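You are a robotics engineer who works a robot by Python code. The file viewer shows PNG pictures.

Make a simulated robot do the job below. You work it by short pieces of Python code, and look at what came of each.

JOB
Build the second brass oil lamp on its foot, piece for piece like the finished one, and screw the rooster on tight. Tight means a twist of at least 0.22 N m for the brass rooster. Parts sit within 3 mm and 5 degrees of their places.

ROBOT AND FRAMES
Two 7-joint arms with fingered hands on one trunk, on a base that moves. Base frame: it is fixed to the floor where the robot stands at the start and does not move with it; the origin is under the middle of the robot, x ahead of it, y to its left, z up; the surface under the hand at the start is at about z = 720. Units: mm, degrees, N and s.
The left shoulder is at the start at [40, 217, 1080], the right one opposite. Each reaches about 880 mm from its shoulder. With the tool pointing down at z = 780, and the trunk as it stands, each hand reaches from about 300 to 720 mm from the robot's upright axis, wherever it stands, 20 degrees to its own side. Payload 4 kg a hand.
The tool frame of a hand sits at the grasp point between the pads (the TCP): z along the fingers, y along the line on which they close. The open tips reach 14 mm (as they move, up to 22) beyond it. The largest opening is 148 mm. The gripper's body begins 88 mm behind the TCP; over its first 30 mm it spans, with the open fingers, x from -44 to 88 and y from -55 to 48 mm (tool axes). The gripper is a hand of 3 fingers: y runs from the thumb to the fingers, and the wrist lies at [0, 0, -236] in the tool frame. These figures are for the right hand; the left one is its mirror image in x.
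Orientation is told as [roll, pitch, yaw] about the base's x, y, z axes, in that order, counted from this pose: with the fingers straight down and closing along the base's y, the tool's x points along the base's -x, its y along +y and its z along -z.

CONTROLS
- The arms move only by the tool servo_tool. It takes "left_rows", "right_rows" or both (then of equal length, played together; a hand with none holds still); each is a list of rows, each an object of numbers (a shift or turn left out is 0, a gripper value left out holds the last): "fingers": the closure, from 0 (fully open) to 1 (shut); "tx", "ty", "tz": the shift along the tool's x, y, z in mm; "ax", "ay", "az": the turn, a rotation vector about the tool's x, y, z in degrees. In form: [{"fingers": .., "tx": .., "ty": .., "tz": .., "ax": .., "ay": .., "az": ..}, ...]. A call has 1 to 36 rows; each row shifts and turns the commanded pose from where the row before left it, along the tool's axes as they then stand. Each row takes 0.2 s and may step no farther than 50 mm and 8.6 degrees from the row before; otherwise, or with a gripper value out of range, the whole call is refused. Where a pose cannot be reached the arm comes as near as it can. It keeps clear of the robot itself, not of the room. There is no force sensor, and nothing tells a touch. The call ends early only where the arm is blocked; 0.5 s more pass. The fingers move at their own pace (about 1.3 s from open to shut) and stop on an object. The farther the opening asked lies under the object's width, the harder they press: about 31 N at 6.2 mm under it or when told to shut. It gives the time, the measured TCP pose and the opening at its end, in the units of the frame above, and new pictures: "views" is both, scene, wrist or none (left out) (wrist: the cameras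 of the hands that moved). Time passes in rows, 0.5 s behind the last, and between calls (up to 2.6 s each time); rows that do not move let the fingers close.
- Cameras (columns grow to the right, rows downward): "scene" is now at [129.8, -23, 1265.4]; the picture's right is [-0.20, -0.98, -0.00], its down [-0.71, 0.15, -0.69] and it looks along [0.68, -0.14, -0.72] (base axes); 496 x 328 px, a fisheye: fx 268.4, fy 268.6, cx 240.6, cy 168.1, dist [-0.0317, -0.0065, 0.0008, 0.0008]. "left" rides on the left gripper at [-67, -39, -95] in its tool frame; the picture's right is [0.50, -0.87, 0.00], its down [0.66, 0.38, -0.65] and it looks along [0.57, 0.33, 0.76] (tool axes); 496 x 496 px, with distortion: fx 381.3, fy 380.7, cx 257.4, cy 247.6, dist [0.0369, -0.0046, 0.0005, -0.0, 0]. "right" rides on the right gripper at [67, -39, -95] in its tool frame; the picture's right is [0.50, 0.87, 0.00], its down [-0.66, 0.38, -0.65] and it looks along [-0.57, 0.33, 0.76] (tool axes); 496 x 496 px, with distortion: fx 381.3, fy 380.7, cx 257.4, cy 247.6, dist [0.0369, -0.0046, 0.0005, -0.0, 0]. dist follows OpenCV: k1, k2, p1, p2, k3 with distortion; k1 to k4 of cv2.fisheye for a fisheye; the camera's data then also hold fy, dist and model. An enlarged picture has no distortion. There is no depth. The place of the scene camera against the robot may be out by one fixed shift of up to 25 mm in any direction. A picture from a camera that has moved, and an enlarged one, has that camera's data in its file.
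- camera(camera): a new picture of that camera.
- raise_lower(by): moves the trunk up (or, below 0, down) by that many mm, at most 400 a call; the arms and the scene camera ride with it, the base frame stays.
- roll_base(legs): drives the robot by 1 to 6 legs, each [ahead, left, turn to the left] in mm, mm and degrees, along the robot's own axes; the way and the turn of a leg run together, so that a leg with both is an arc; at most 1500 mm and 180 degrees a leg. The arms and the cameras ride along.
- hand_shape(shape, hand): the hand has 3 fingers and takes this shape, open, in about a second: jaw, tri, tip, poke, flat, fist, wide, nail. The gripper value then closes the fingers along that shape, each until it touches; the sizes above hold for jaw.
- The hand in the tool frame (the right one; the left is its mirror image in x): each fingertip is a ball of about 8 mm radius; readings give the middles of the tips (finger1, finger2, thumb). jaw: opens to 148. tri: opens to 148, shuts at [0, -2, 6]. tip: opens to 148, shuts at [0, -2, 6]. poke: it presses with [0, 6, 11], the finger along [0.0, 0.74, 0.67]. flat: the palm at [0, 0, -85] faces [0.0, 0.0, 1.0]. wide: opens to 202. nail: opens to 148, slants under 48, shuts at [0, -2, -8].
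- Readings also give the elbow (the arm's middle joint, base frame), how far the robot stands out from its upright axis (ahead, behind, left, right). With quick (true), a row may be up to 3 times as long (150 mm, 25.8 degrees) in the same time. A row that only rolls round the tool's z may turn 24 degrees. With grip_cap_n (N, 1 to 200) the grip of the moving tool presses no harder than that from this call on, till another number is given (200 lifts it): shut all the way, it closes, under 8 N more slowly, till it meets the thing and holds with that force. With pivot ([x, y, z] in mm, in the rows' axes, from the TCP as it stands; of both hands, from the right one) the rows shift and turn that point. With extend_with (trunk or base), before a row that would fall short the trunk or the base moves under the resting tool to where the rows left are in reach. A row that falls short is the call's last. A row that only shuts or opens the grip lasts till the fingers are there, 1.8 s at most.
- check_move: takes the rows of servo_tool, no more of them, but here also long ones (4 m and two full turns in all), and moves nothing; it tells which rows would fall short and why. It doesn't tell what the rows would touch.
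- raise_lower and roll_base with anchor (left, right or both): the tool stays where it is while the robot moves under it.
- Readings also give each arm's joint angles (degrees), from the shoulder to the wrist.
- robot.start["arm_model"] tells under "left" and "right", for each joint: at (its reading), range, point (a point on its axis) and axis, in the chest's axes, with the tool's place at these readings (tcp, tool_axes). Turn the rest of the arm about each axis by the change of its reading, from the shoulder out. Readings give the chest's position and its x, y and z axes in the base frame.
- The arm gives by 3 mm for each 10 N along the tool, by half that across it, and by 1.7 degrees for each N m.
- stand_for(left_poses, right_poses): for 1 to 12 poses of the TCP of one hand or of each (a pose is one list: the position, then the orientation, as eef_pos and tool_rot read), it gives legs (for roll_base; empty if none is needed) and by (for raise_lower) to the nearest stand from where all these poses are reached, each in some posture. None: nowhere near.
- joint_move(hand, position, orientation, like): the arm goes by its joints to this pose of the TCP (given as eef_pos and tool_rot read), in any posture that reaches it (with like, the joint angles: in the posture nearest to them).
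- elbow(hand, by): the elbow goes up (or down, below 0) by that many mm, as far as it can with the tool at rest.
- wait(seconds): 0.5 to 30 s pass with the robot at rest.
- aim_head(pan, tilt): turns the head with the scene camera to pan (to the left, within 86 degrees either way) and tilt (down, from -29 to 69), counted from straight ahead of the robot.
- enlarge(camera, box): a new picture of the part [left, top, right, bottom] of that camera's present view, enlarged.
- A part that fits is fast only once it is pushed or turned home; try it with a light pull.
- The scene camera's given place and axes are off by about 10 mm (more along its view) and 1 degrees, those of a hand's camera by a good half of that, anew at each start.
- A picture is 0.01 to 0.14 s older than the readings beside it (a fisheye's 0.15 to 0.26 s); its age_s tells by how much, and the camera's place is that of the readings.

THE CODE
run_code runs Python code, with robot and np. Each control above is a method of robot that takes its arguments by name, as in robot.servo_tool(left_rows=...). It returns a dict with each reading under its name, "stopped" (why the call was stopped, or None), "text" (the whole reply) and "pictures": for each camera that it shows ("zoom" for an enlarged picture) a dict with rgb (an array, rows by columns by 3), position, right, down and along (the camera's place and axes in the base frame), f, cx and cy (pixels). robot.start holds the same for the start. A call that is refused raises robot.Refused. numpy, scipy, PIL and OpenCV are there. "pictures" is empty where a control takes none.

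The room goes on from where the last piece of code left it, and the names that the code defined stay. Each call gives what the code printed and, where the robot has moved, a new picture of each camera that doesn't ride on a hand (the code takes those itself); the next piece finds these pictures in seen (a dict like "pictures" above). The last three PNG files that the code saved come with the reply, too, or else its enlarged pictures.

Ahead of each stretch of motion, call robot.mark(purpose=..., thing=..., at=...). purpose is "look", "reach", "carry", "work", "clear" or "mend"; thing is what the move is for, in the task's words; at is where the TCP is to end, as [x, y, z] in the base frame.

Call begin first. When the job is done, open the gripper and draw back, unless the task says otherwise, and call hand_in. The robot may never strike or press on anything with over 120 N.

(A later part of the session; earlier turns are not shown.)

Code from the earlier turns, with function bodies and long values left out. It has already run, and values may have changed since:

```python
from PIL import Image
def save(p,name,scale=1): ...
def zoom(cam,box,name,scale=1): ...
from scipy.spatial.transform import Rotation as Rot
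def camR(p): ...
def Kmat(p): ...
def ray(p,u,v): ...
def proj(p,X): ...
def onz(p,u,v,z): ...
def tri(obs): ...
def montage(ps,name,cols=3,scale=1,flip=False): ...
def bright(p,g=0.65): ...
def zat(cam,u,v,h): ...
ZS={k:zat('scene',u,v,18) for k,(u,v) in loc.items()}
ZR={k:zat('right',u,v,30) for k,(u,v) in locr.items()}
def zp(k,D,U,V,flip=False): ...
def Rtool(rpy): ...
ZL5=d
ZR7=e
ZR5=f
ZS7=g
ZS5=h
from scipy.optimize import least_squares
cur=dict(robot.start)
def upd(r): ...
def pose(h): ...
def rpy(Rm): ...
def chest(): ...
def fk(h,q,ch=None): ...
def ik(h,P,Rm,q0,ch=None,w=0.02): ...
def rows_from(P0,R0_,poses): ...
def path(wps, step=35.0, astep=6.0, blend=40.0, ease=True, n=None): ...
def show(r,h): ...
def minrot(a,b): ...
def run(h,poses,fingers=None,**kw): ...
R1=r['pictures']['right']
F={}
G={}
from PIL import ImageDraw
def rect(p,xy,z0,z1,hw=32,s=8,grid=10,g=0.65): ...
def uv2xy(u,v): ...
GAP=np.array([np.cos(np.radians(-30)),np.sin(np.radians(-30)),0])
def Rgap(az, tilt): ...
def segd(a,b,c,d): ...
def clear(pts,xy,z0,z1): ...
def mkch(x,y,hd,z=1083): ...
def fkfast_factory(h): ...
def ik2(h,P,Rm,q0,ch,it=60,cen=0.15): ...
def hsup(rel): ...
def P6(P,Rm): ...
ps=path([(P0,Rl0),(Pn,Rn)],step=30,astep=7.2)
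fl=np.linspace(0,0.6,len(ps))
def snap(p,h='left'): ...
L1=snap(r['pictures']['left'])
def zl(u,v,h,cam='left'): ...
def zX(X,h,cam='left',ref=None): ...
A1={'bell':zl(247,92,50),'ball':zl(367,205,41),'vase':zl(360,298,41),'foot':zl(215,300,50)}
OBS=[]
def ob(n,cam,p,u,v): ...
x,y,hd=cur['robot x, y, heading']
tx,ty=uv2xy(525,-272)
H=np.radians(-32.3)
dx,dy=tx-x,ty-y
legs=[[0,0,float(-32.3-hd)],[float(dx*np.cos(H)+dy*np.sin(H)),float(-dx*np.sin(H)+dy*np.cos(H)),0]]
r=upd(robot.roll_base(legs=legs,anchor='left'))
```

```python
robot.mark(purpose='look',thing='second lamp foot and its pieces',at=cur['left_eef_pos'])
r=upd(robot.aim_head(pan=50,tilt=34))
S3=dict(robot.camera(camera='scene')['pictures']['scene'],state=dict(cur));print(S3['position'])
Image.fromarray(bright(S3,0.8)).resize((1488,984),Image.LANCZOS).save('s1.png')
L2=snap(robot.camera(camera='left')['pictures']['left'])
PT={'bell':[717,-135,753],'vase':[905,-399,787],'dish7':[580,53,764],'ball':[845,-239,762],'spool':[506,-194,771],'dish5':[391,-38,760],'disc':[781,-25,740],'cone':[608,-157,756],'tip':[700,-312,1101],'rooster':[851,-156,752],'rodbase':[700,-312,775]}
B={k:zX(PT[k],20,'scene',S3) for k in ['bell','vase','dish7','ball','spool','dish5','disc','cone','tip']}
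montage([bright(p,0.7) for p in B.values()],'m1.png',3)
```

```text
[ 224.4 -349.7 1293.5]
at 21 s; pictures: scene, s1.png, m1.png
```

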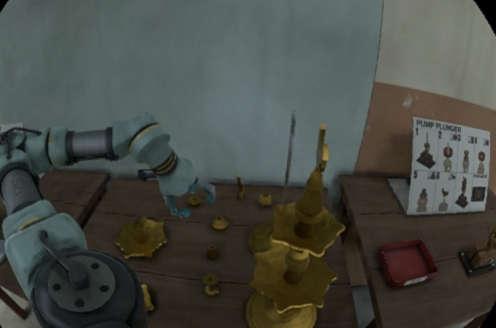

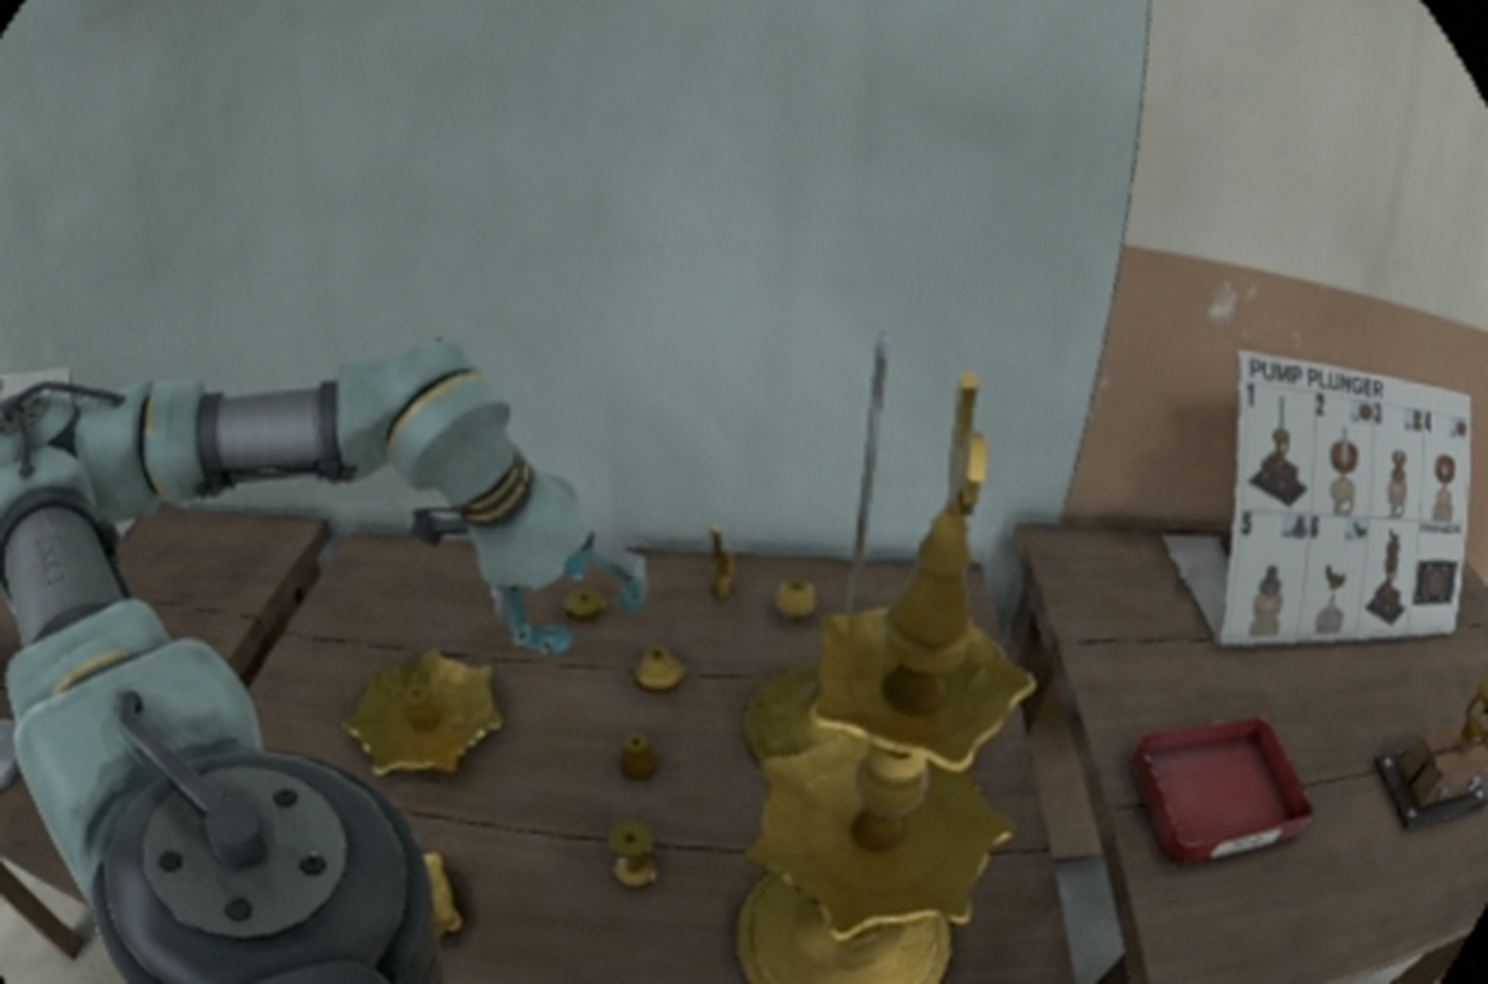

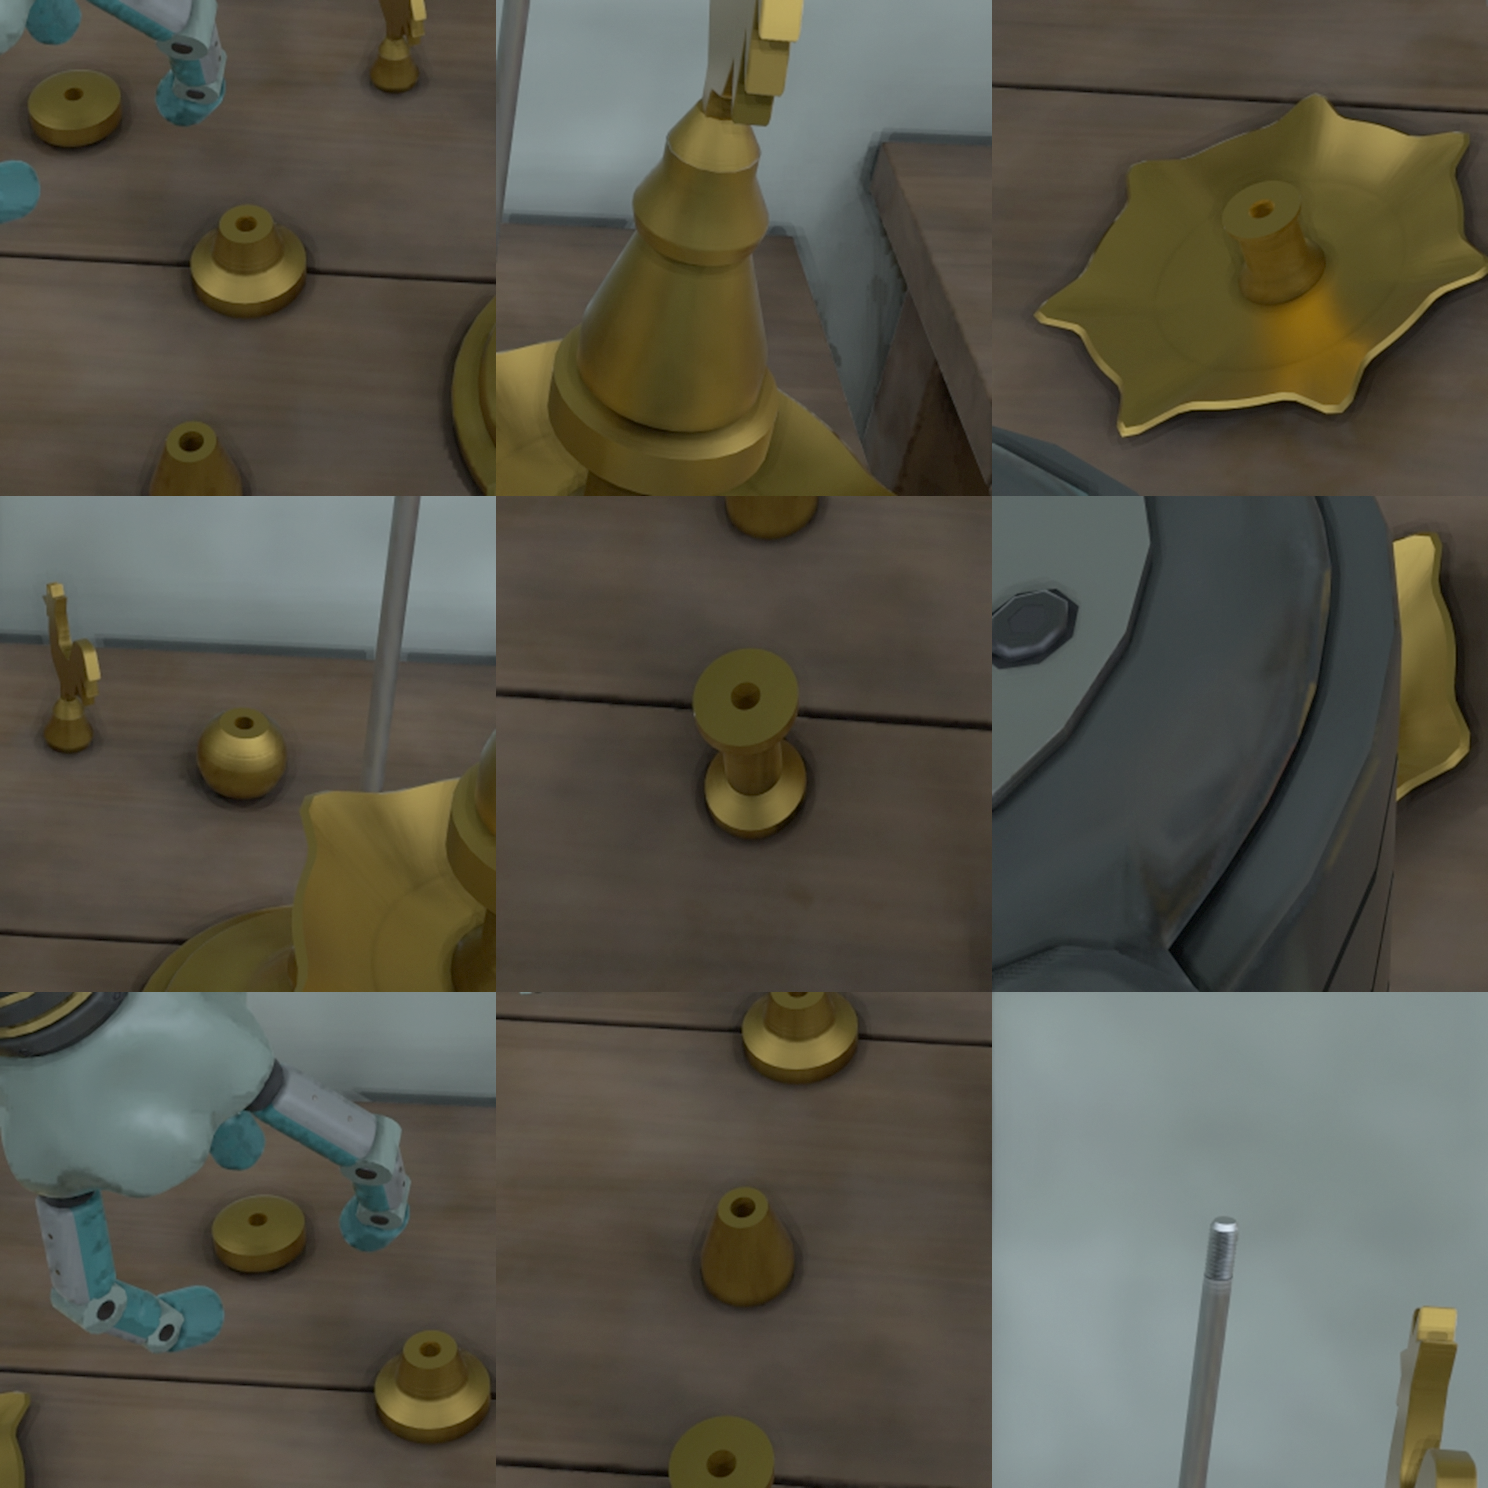

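```python
def obf(n,cam,p,u,v): OBS.append((n,cam,p,495-u%496,495-v%496))
def obr(n,cam,p,u,v): OBS.append((n,cam,p,u,v))
ob('bell','scene',ZS['bell'],242,211);ob('cone','scene',ZS['bell'],352,380);ob('ball','scene',ZS['ball'],249,714);ob('cone','scene',ZS['cone'],1240,709);ob('spool','scene',ZS['cone'],1414,869)
ob('vase','scene',ZS['vase'],755,687);ob('rneck','scene',ZS['rooster'],1237,279)
obr('dish7','scene',ZS7,346/1.4,(955-694)/1.4);obr('dish5','scene',ZS5,(1047-694)/1.4,(984-694)/1.4)
ob('tip','scene',G['tip'],1253,665);ob('rodbase','scene',G['foot'],756,676)
obf('bell','right',ZR['bell'],257,156);obf('ball','right',ZR['ball'],266,666);obf('cone','right',ZR['cone'],1244,658);obf('spool','right',ZR['spool'],747,643);obf('rneck','right',ZR['rooster'],1227,313)
obr('dish7','right',ZR7,495-339/1.4,495-262/1.4);obr('dish5','right',ZR5,495-(1032-694)/1.4,495-279/1.4)
obf('bell','right',F['bell'],1235,622);obf('disc','right',F['disc'],737,688);obf('vase','right',F['b'],896,145)
obr('spool','right',R1,634/2-.25,384/2-.25)
obr('dish5','left',ZL5,(1062-694)/1.4,(961-694)/1.4)
ob('bell','scene',B['bell'],246,224);ob('disc','scene',B['bell'],73.5,94);ob('cone','scene',B['cone'],742,1207);ob('dish7','scene',B['dish7'],1261.5,209);ob('ball','scene',B['ball'],244.5,722);ob('spool','scene',B['spool'],745.5,696)
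ob('tip','scene',B['tip'],1224.5,1220);ob('rneck','scene',B['ball'],69,699)
PT['rneck']=PT['rooster']
CAL={c:np.zeros(6) for c in('scene','left','right')};CAL['shift']=np.zeros(3)
def skey(cam,p): return (cam,)+tuple(np.round(p['position'],1))
def corr(p,cam,cal=None,ex=None):
    cal=cal or CAL;R_=camR(p);c=cal[cam]+(ex if ex is not None else 0)
    pos=np.array(p['position'])+R_@c[:3]
    if cam=='scene':
        hd=p.get('state',robot.start)['robot x, y, heading'][2];pos=pos+Rot.from_euler('z',hd,degrees=True).apply(cal['shift'])
    Rn=R_@Rot.from_rotvec(np.radians(c[3:])).as_matrix()
    q=dict(p);q['position']=pos;q['right'],q['down'],q['along']=Rn[:,0],Rn[:,1],Rn[:,2];return q
def bundle(extra=None,verbose=True):
    names=sorted({o[0] for o in OBS});keys=sorted({skey(o[1],o[2]) for o in OBS})
    pre=[]
    for n,cam,p,u,v in OBS:
        o,d=ray(p,u,v);R_=camR(p);hd=p.get('state',robot.start)['robot x, y, heading'][2]
        pre.append((names.index(n),cam,keys.index(skey(cam,p)),o,R_,R_.T@d,Rot.from_euler('z',hd,degrees=True).as_matrix(),max(1.0/p['f'],1/2500.)))
    ci={'scene':0,'left':6,'right':12};nP=len(names)
    def f(x):
        Xs=x[21:21+3*nP].reshape(-1,3);ex=x[21+3*nP:].reshape(-1,6);res=[]
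        for i,cam,k,o,R_,dc,Rh,sg in pre:
            c=x[ci[cam]:ci[cam]+6]+ex[k];pos=o+R_@c[:3]+(Rh@x[18:21] if cam=='scene' else 0)
            w=np.radians(c[3:]);v=R_.T@(Xs[i]-pos);v=v-np.cross(w,v)+0.5*np.cross(w,np.cross(w,v));v/=np.linalg.norm(v)
            res.append((v-dc)/sg)
        res=list(np.concatenate(res))
        res+=list(x[0:6]/[7,7,12,.8,.8,.8])+list(x[6:12]/[3,3,5,.5,.5,.5])+list(x[12:18]/[3,3,5,.5,.5,.5])+list(x[18:21]/10)
        for k,e in zip(keys,ex): res+=list(e/([.8,.8,.8,.1,.1,.1] if k[0]=='scene' else [.4,.4,.4,.1,.1,.1]))
        if extra: res+=list(extra(dict(zip(names,Xs))))
        return np.array(res)
    x0=np.r_[CAL['scene'],CAL['left'],CAL['right'],CAL['shift'],np.ravel([PT[n] for n in names]),np.zeros(6*len(keys))]
    s=least_squares(f,x0,loss='soft_l1',f_scale=2.5);x=s.x;sd=np.sqrt(np.diag(np.linalg.inv(s.jac.T@s.jac)))
    for c in ci: CAL[c]=x[ci[c]:ci[c]+6]
    CAL['shift']=x[18:21]
    for i,n in enumerate(names): PT[n]=x[21+3*i:24+3*i]
    if verbose:
        for c in ci: print(c,np.round(CAL[c],2).tolist(),'sd',np.round(sd[ci[c]:ci[c]+6],2).tolist())
        print('shift',CAL['shift'])
        for i,n in enumerate(names): print(n,PT[n],'sd',sd[21+3*i:24+3*i])
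        rr=np.linalg.norm(s.fun[:3*len(OBS)].reshape(-1,3),axis=1);print('res',[(OBS[i][0],OBS[i][1],round(rr[i],1)) for i in np.argsort(-rr)[:5]],'cost',s.cost)
        print('ex max',np.abs(x[21+3*nP:].reshape(-1,6)).max(0).round(2).tolist())
def vert(P): return list((P['rodbase'][:2]-P['tip'][:2])/0.3)
bundle(vert)
```

```text
scene [0.69, 3.64, -5.98, 0.01, -0.35, -0.31] sd [3.05, 5.18, 5.71, 0.23, 0.18, 0.22]
left [1.15, 4.15, 13.61, 0.11, 0.3, -0.35] sd [1.88, 2.6, 3.1, 0.31, 0.37, 0.38]
right [1.4, -3.07, 0.74, 0.03, 0.06, 0.18] sd [2.26, 2.42, 3.28, 0.24, 0.2, 0.27]
shift [-2.6 -7.8 -4. ]
ball [ 838.2 -240.2  760.5] sd [3.4 2.4 3.9]
bell [ 708.1 -136.8  753.8] sd [2.3 1.4 3.7]
cone [ 598.8 -159.   757.2] sd [1.7 1.5 3.6]
disc [771.7 -28.  741.4] sd [3.1 1.2 4.3]
dish5 [385.2 -35.6 758. ] sd [1.3 1.3 3.6]
dish7 [573.5  50.3 763.5] sd [1.7 1.  3.9]
rneck [ 843.2 -157.   750.2] sd [3.6 1.9 4.2]
rodbase [ 692.4 -312.9  782.6] sd [4.  2.7 4.7]
spool [ 497.6 -195.7  773.5] sd [1.5 1.7 3.3]
tip [ 692.5 -312.9 1101. ] sd [4.  2.7 3.2]
vase [ 890.1 -395.5  790.7] sd [4.2 3.5 4. ]
res [('ball', 'scene', np.float64(0.9)), ('rneck', 'scene', np.float64(0.9)), ('spool', 'right', np.float64(0.8)), ('spool', 'scene', np.float64(0.7)), ('vase', 'scene', np.float64(0.7))] cost 10.293531089554905
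ex max [0.05, 0.21, 0.1, 0.04, 0.02, 0.05]
at 21 s; pictures: none, as the robot has not moved
```

```python
def overlay(p,cam,balls=(),circles=(),lines=(),scale=2,cal=None,g=0.75):
    q=corr(p,cam,cal) if cam else p
    im=Image.fromarray(bright(p,g));im=im.resize((int(im.width*scale),int(im.height*scale)),Image.LANCZOS);dr=ImageDraw.Draw(im)
    t=np.linspace(0,2*np.pi,60)
    def poly(X,col):
        uv=(proj(q,X)+.5)*scale-.5;dr.line([tuple(x) for x in uv],fill=col,width=1)
    for c,r_,col in balls:
        d=np.array(c)-q['position'];D=np.linalg.norm(d);d/=D;a=np.cross(d,[0.3,0.2,1]);a/=np.linalg.norm(a);b=np.cross(d,a)
        poly(c+r_/np.sqrt(1-(r_/D)**2)*(np.outer(np.cos(t),a)+np.outer(np.sin(t),b)),col)
    for c,r_,n,col in circles:
        n=np.array(n,float);a=np.cross(n,[1,0.2,0.1]);a/=np.linalg.norm(a);b=np.cross(n,a)/np.linalg.norm(n)
        poly(np.array(c)+r_*(np.outer(np.cos(t),a)+np.outer(np.sin(t),b)),col)
    for a,b,col in lines: poly(np.linspace(a,b,10),col)
    return np.array(im)
def tipsW(h='left',st=None):
    st=st or cur;return np.array(st[h+'_eef_pos'])+np.array(st[h+'_fingertips'])@Rtool(st[h+'_tool_rot']).T
tb=[(c,8,'red') for c in tipsW()]
a=overlay(L2,None,tb,scale=1.5);b=overlay(L2,'left',tb,scale=1.5)
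hz=zX(tipsW().mean(0),22,'scene',S3)
c=overlay(hz,None,tb,scale=1.5);d=overlay(hz,'scene',tb,scale=1.5)
montage([a,b,c,d],'m1.png',2)
```

```text
at 21 s; pictures: m1.png
```

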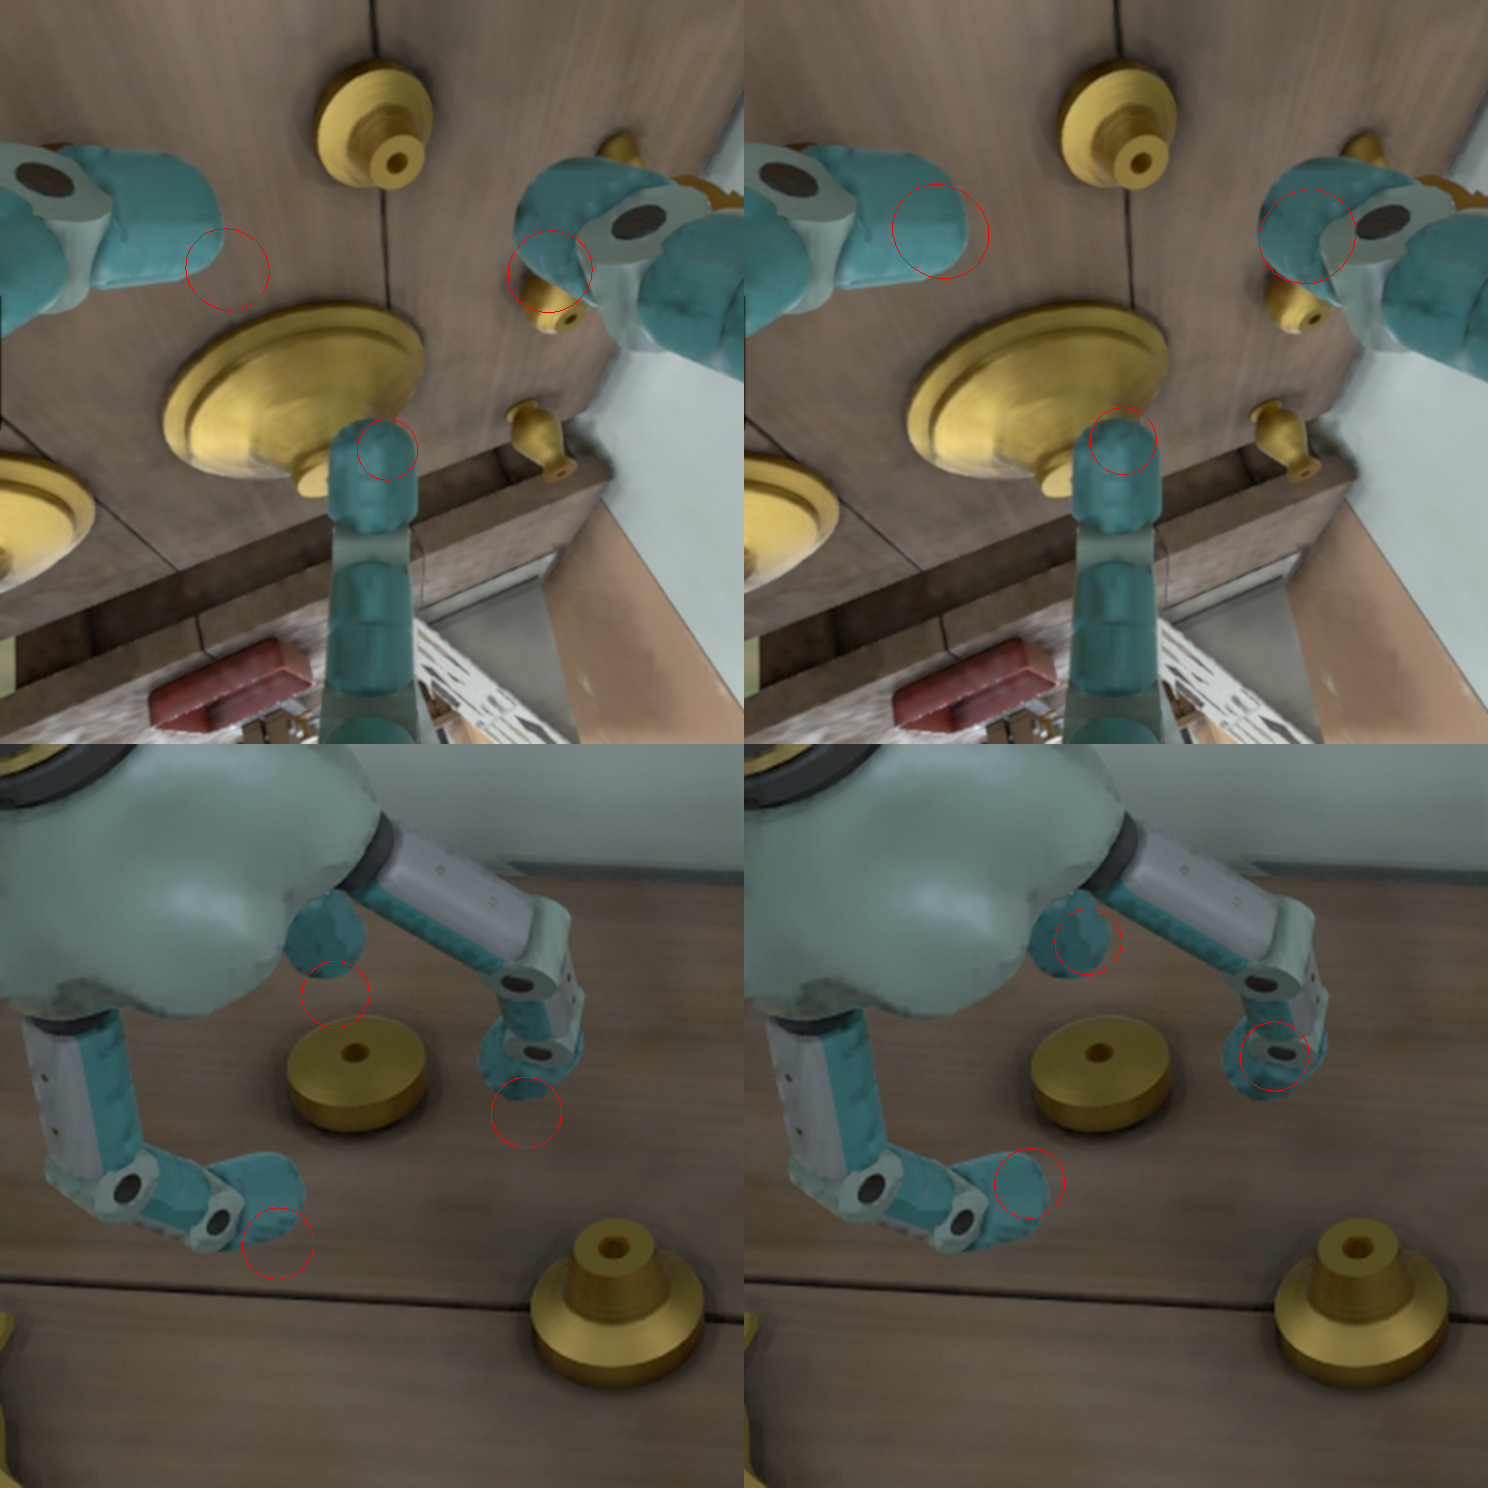

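```python
C1={'t':zl(75,140,75),'f1':zl(405,155,75),'f2':zl(248,325,60)}
C1['s1']=zX(tipsW()[0]+[-10,15,5],12,'scene',S3);C1['s2']=zX(tipsW()[1]+[0,0,15],12,'scene',S3);C1['bell']=zl(250,92,50)
montage([bright(p,0.7) for p in C1.values()],'m1.png',3)
```

```text
at 21 s; pictures: m1.png
```

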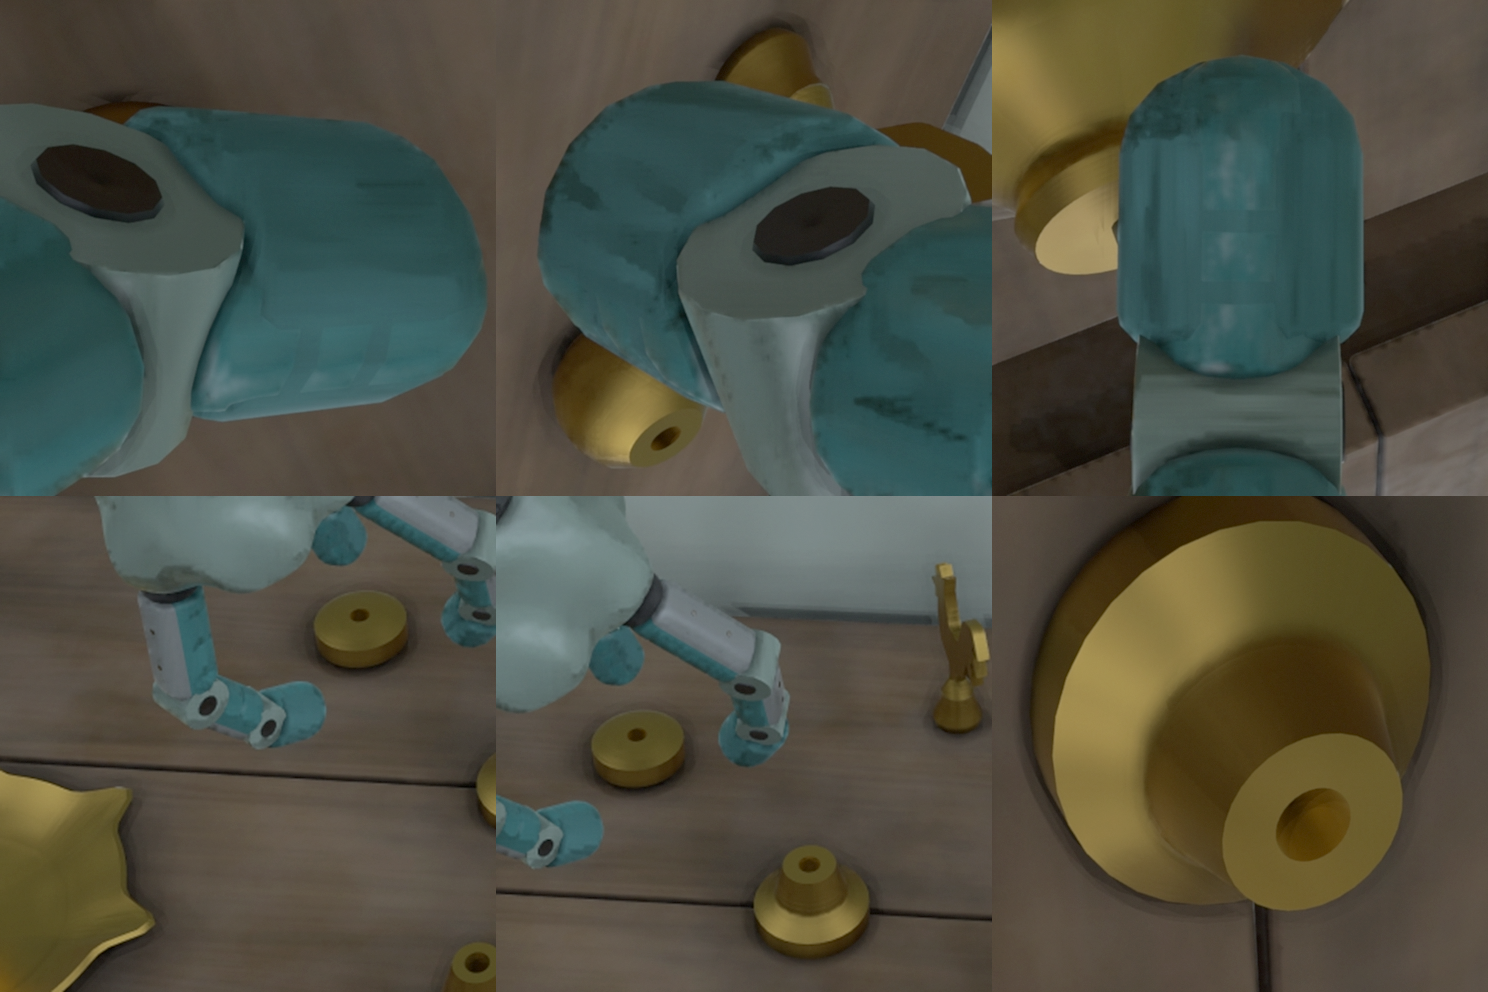

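```python
TOBS=[]  # cam, pic, u, v, fn(params)->tool point, sigma mm, lateral only
E1=np.array([-0.866,0.5,0]);E2=np.array([0.866,0.5,0]);E3=np.array([0,-1.,0]);ZZ=np.array([0,0,1.])
def pin(E,side,k): 
    T=np.cross(ZZ,E);return lambda a:a[k]*E+a[k+1]*ZZ+side*a[k+2]*T
def tob(cam,p,u,v,fn,sg,lat=False): TOBS.append((cam,p,u%496,v%496,fn,sg,lat))
# T=z x E: for finger1 T=(-0.5,-0.87) (towards the camera); finger2 T=(-0.5,0.87) (towards finger1)
tob('left',C1['t'],98,180,pin(E1,1,0),0.3)
tob('scene',C1['s1'],268,729,pin(E1,-1,0),0.4);tob('scene',C1['s1'],207,706,pin(E1,-1,3),0.4)
tob('scene',C1['s2'],759,735,pin(E2,1,0),0.4);tob('scene',C1['s2'],745,689,pin(E2,1,3),0.4)
r6=36.9
tob('left',C1['f2'],1241,170,lambda a:r6*E2+6*ZZ,0.25,True);tob('left',C1['f2'],1238,420,lambda a:a[0]*E2+a[1]*ZZ,0.25,True)
tob('left',C1['t'],370,258,lambda a:r6*E1+6*ZZ,1.0);tob('left',C1['f1'],672,222,lambda a:r6*E3+6*ZZ,1.0);tob('left',C1['f2'],1241,165,lambda a:r6*E2+6*ZZ,1.0)
tob('scene',C1['s1'],299,711,lambda a:r6*E1+6*ZZ,1.0);tob('scene',C1['s2'],749,738,lambda a:r6*E2+6*ZZ,1.0);tob('scene',C1['s2'],616,657,lambda a:r6*E3+6*ZZ,1.0)
ob('bell','left',C1['bell'],1312.5,824)
TP=np.array([48,-7,10,60,-35,10.])
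def bundle(extra=None,verbose=True):
    global TP
    names=sorted({o[0] for o in OBS});keys=sorted({skey(o[1],o[2]) for o in OBS}|{skey(o[0],o[1]) for o in TOBS})
    def prep(cam,p,u,v):
        o,d=ray(p,u,v);R_=camR(p);hd=p.get('state',robot.start)['robot x, y, heading'][2]
        return cam,keys.index(skey(cam,p)),o,R_,R_.T@d,Rot.from_euler('z',hd,degrees=True).as_matrix()
    pre=[(names.index(n),prep(cam,p,u,v),max(1.0/p['f'],1/2500.)) for n,cam,p,u,v in OBS]
    pret=[(prep(cam,p,u,v),fn,sg,lat,np.array(p['state']['left_eef_pos']),Rtool(p['state']['left_tool_rot'])) for cam,p,u,v,fn,sg,lat in TOBS]
    ci={'scene':0,'left':6,'right':12};nP=len(names);n0=27
    def f(x):
        Xs=x[n0:n0+3*nP].reshape(-1,3);ex=x[n0+3*nP:].reshape(-1,6);res=[]
        def err(pr,X,useex=True):
            cam,k,o,R_,dc,Rh=pr
            c=x[ci[cam]:ci[cam]+6]+(ex[k] if useex else 0);pos=o+R_@c[:3]+(Rh@x[18:21] if cam=='scene' else 0)
            w=np.radians(c[3:]);W=np.array([[0,-w[2],w[1]],[w[2],0,-w[0]],[-w[1],w[0],0]]);v=R_.T@(X-pos);v=v-W@v+0.5*W@(W@v);D=np.linalg.norm(v)
            return v/D-dc,D
        for i,pr,sg in pre: res.append(err(pr,Xs[i])[0]/sg)
        for pr,fn,sg,lat,P,Rm in pret:
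            e,D=err(pr,P+Rm@fn(x[21:27]),pr[0]=='scene');res.append(e*D/sg*([1,0,0] if lat else 1))
        res=list(np.concatenate(res))
        res+=list(x[0:6]/[7,7,12,.8,.8,.8])+list(x[6:12]/[4,4,9,.5,.5,.5])+list(x[12:18]/[4,4,8,.5,.5,.5])+list(x[18:21]/10)+list((x[21:27]-[48,-7,10,60,-35,10])/[20,20,1.5,20,20,1.5])
        for k,e in zip(keys,ex): res+=list(e/([.8,.8,.8,.1,.1,.1] if k[0]=='scene' else [.4,.4,.4,.1,.1,.1]))
        if extra: res+=list(extra(dict(zip(names,Xs))))
        return np.array(res)
    x0=np.r_[CAL['scene'],CAL['left'],CAL['right'],CAL['shift'],TP,np.ravel([PT[n] for n in names]),np.zeros(6*len(keys))]
    s=least_squares(f,x0,loss='soft_l1',f_scale=2.5);x=s.x;sd=np.sqrt(np.diag(np.linalg.inv(s.jac.T@s.jac)))
    for c in ci: CAL[c]=x[ci[c]:ci[c]+6]
    CAL['shift']=x[18:21];TP=x[21:27]
    for i,n in enumerate(names): PT[n]=x[n0+3*i:n0+3+3*i]
    if verbose:
        for c in ci: print(c,np.round(CAL[c],2).tolist(),'sd',np.round(sd[ci[c]:ci[c]+6],2).tolist())
        print('shift',CAL['shift'],'TP',TP)
        for i,n in enumerate(names): print(n,PT[n],'sd',sd[n0+3*i:n0+3+3*i])
        rr=np.linalg.norm(s.fun[:3*(len(OBS)+len(TOBS))].reshape(-1,3),axis=1);nm=[o[:2] for o in OBS]+[('T%d'%i,o[0]) for i,o in enumerate(TOBS)]
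        print('res',[(nm[i],round(float(rr[i]),1)) for i in np.argsort(-rr)[:6]],'cost',round(s.cost,1))
        print('ex max',np.abs(x[n0+3*nP:].reshape(-1,6)).max(0).round(2).tolist())
HT={'bell':31.5,'ball':38.5,'spool':51.5,'cone':35,'dish5':40,'dish7':42,'disc':17.5}
def extra(P):
    t=np.array([P[k][2]-HT[k] for k in HT]);return vert(P)+list((t-t.mean())/1.0)
bundle(extra);print([round(PT[k][2]-HT[k],1) for k in HT])
```

```text
scene [2.37, 2.87, -6.85, -0.21, -0.33, -0.25] sd [2.53, 4.99, 5.18, 0.16, 0.16, 0.16]
left [1.4, 4.16, 19.64, 0.64, 0.7, -0.26] sd [0.72, 0.7, 1.2, 0.23, 0.3, 0.18]
right [-2.15, -0.74, -1.58, 0.38, 0.06, 0.38] sd [1.69, 1.71, 2.42, 0.17, 0.18, 0.17]
shift [-0.5 -7.8 -2. ] TP [ 51.7 -11.    8.6  59.9 -44.5   9.6]
ball [ 844.8 -243.5  755.9] sd [1.4 1.2 1.2]
bell [ 712.2 -139.1  750.7] sd [0.8 0.6 1.1]
cone [ 602.2 -161.1  754.5] sd [0.8 0.7 1.2]
disc [777.1 -29.2 737.4] sd [1.4 0.8 1.4]
dish5 [386.  -37.  758.2] sd [1.1 0.9 1.3]
dish7 [576.7  49.6 761.4] sd [0.9 0.9 1.3]
rneck [ 849.5 -159.4  745.7] sd [1.8 1.  1.6]
rodbase [ 696.8 -316.5  780. ] sd [3.5 1.4 3.4]
spool [ 500.1 -198.   771.4] sd [1.  0.9 1.2]
tip [ 696.8 -316.5 1101.1] sd [3.5 1.4 2. ]
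vase [ 899.1 -401.   784.9] sd [2.2 1.9 1.5]
res [(('T10', 'scene'), 2.7), (('T12', 'scene'), 2.7), (('T11', 'scene'), 2.5), (('T8', 'left'), 2.2), (('T7', 'left'), 2.1), (('T9', 'left'), 1.3)] cost 30.1
ex max [0.23, 0.21, 0.12, 0.07, 0.05, 0.05]
[np.float64(719.2), np.float64(717.4), np.float64(719.9), np.float64(719.5), np.float64(718.2), np.float64(719.4), np.float64(719.9)]
at 21 s; pictures: none, as the robot has not moved
```

```python
def fcl(r): return float(np.clip(1-(r-8)/74.,0,1))
def pinch_pose(xy,z,Rn,az,tilt,delta=0.):
    r=(Rn+8)/0.866;Rm=Rgap(az,tilt);g=np.array([np.cos(np.radians(az)),np.sin(np.radians(az)),0])
    M=0.5*r*GAP+6*ZZ
    return np.r_[xy[0],xy[1],z]-delta*g-Rm@M,Rm
def lerp(a,b,n): return list(np.linspace(a,b,n+1)[1:])
Pg,Rg=pinch_pose(PT['bell'],745.8,12.3,-22,25,2.0);print(Pg)
P0,Rl0=pose('left');ps=path([(P0,Rl0),(Pg+[0,0,24],Rg)],step=25)
robot.mark(purpose='reach',thing='bell-shaped brass piece',at=list(Pg))
r=run('left',ps,fingers=lerp(0.6,fcl(29.5),len(ps)));print(cur['left_fingertips'])
L3=snap(robot.camera(camera='left')['pictures']['left'])
D1={'l':zX(PT['bell']-[0,0,10],85,'left',L3),'s':zX(PT['bell']+[0,0,8],16,'scene',S3)}
tb=[(c,8,'red') for c in tipsW()];cb=[(PT['bell'],11,ZZ,'lime'),(PT['bell']-[0,0,22],24,ZZ,'lime')]
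montage([overlay(L3,'left',tb,cb,scale=1.5),overlay(D1['l'],'left',tb,cb,scale=1.5),overlay(D1['s'],'scene',tb,cb,scale=1.5)],'m1.png',2)
```

```text
[ 698.1 -133.5  746.3]
left pos [699.4, -132.7, 769.2] rot [-13.3, 21.8, 125.2] open 43.1 q [70.7, 96.4, -93.4, 116.6, -131.3, 56.5, 86.7] elbow [429.0, 99.6, 1086.1] stopped None t 23.4
[[-25.0, 14.9, 6.1], [25.3, 14.0, 5.7], [0.1, -29.2, 6.3]]
at 23 s; pictures: scene, m1.png
```

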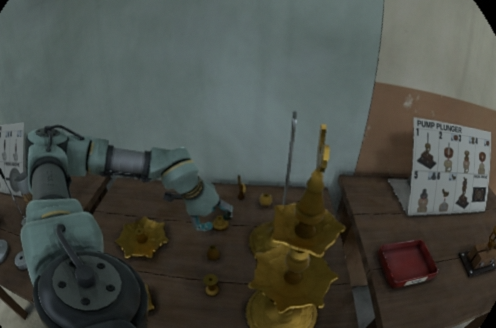

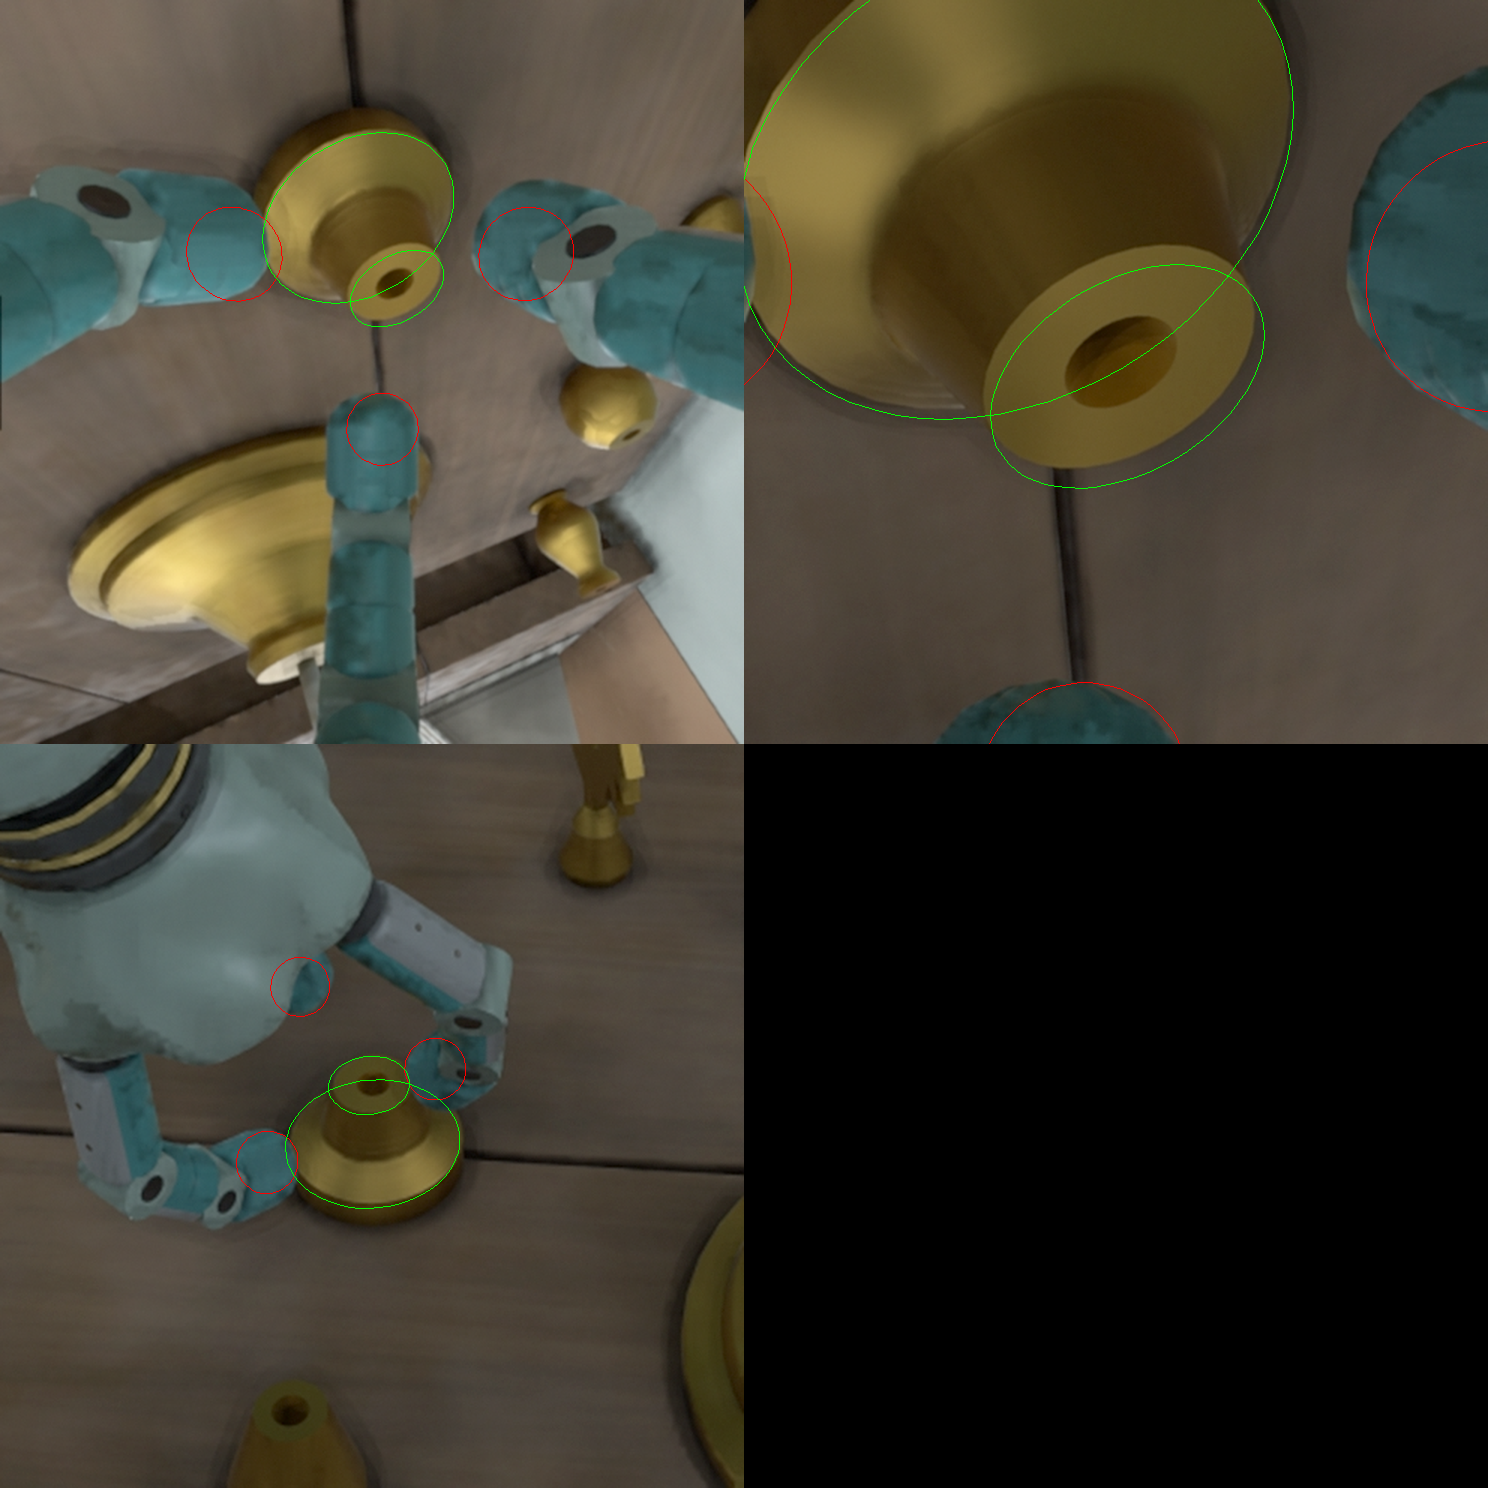

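```python
D1['ball']=zX(PT['ball'],41,'left',L3);D1['vase']=zX(PT['vase']-[0,0,20],41,'left',L3);D1['rb']=zX(PT['rodbase'],45,'left',L3)
montage([bright(D1[k]) for k in ['l','ball','vase','rb','s']],'m1.png',3)
```

```text
at 23 s; pictures: m1.png
```

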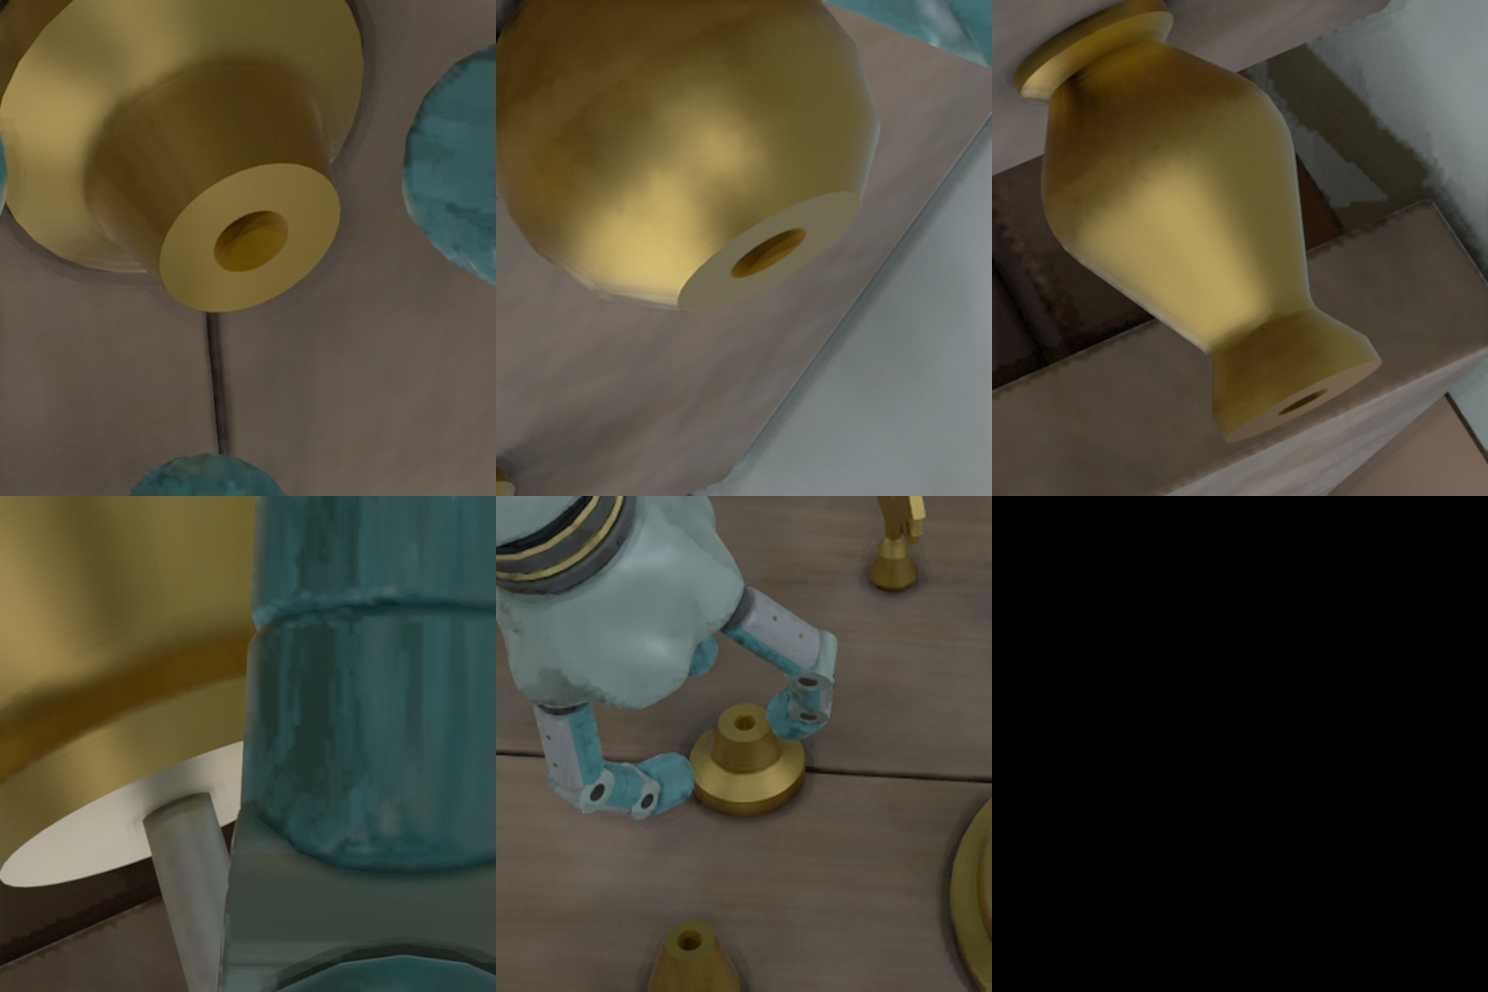

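```python
ob('bell','left',D1['l'],251.5,241.5);ob('ball','left',D1['ball'],768.5,253);ob('vase','left',D1['vase'],1303,402);ob('rodbase','left',D1['rb'],176,807);ob('bell','scene',D1['s'],744,722.5)
for i,o in enumerate(OBS):
    if o[0]=='rodbase' and o[1]=='scene': OBS[i]=o[:4]+(o[4]-3,)
# the drawn tip is wider than the 8 mm ball: its middle lies about 2.5 mm back along the last link
for i,E in zip(range(7,13),[E1,E3,E2,E1,E2,E3]):
    c=TOBS[i];TOBS[i]=c[:4]+((lambda a,E=E:(r6+1.6)*E+4.1*ZZ),)+c[5:]
bundle(extra);print([round(float(PT[k][2]-HT[k]),1) for k in HT])
tb=[(c,8,'red') for c in tipsW()];cb=[(PT['bell'],11,ZZ,'lime'),(PT['bell']-[0,0,22],24,ZZ,'lime'),(PT['bell']-[0,0,31.5],24,ZZ,'cyan')]
montage([overlay(L3,'left',tb,cb,scale=1.5),overlay(D1['l'],'left',tb,cb,scale=1.5),overlay(D1['s'],'scene',tb,cb,scale=1.5),overlay(C1['bell'],'left',[],cb,scale=1.5)],'m1.png',2)
```

```text
scene [2.51, 2.68, -7.56, -0.25, -0.34, -0.19] sd [2.43, 4.94, 4.92, 0.14, 0.15, 0.14]
left [2.29, 5.89, 16.28, 0.65, 0.34, -0.34] sd [0.55, 0.61, 1.02, 0.17, 0.22, 0.17]
right [-1.06, -0.74, -1.8, 0.31, 0.05, 0.39] sd [1.59, 1.63, 2.11, 0.16, 0.17, 0.16]
shift [-1.  -7.1 -1.2] TP [ 52.1 -14.    9.3  60.1 -47.   10.2]
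ball [ 843.1 -242.9  757.7] sd [1.  1.1 1. ]
bell [ 711.3 -138.5  751.9] sd [0.6 0.6 0.9]
cone [ 601.3 -160.5  755.8] sd [0.7 0.6 1.1]
disc [776.3 -28.6 738.6] sd [1.2 0.8 1.2]
dish5 [385.7 -36.2 759. ] sd [1.  0.8 1.2]
dish7 [576.2  50.3 762.6] sd [0.9 0.8 1.2]
rneck [ 848.1 -158.9  747.3] sd [1.7 0.9 1.4]
rodbase [ 694.9 -316.1  782. ] sd [1.  1.2 1. ]
spool [ 499.3 -197.3  772.7] sd [0.9 0.8 1.1]
tip [ 694.9 -316.1 1102.3] sd [1.  1.2 1.4]
vase [ 896.  -399.9  787. ] sd [1.6 1.6 1.3]
res [(('T10', 'scene'), 1.5), (('T8', 'left'), 1.3), (('T12', 'scene'), 1.3), (('T7', 'left'), 1.2), (('T11', 'scene'), 1.0), (('spool', 'scene'), 1.0)] cost 24.3
ex max [0.33, 0.7, 0.57, 0.04, 0.07, 0.1]
[720.4, 719.2, 721.2, 720.8, 719.0, 720.6, 721.1]
at 23 s; pictures: m1.png
```

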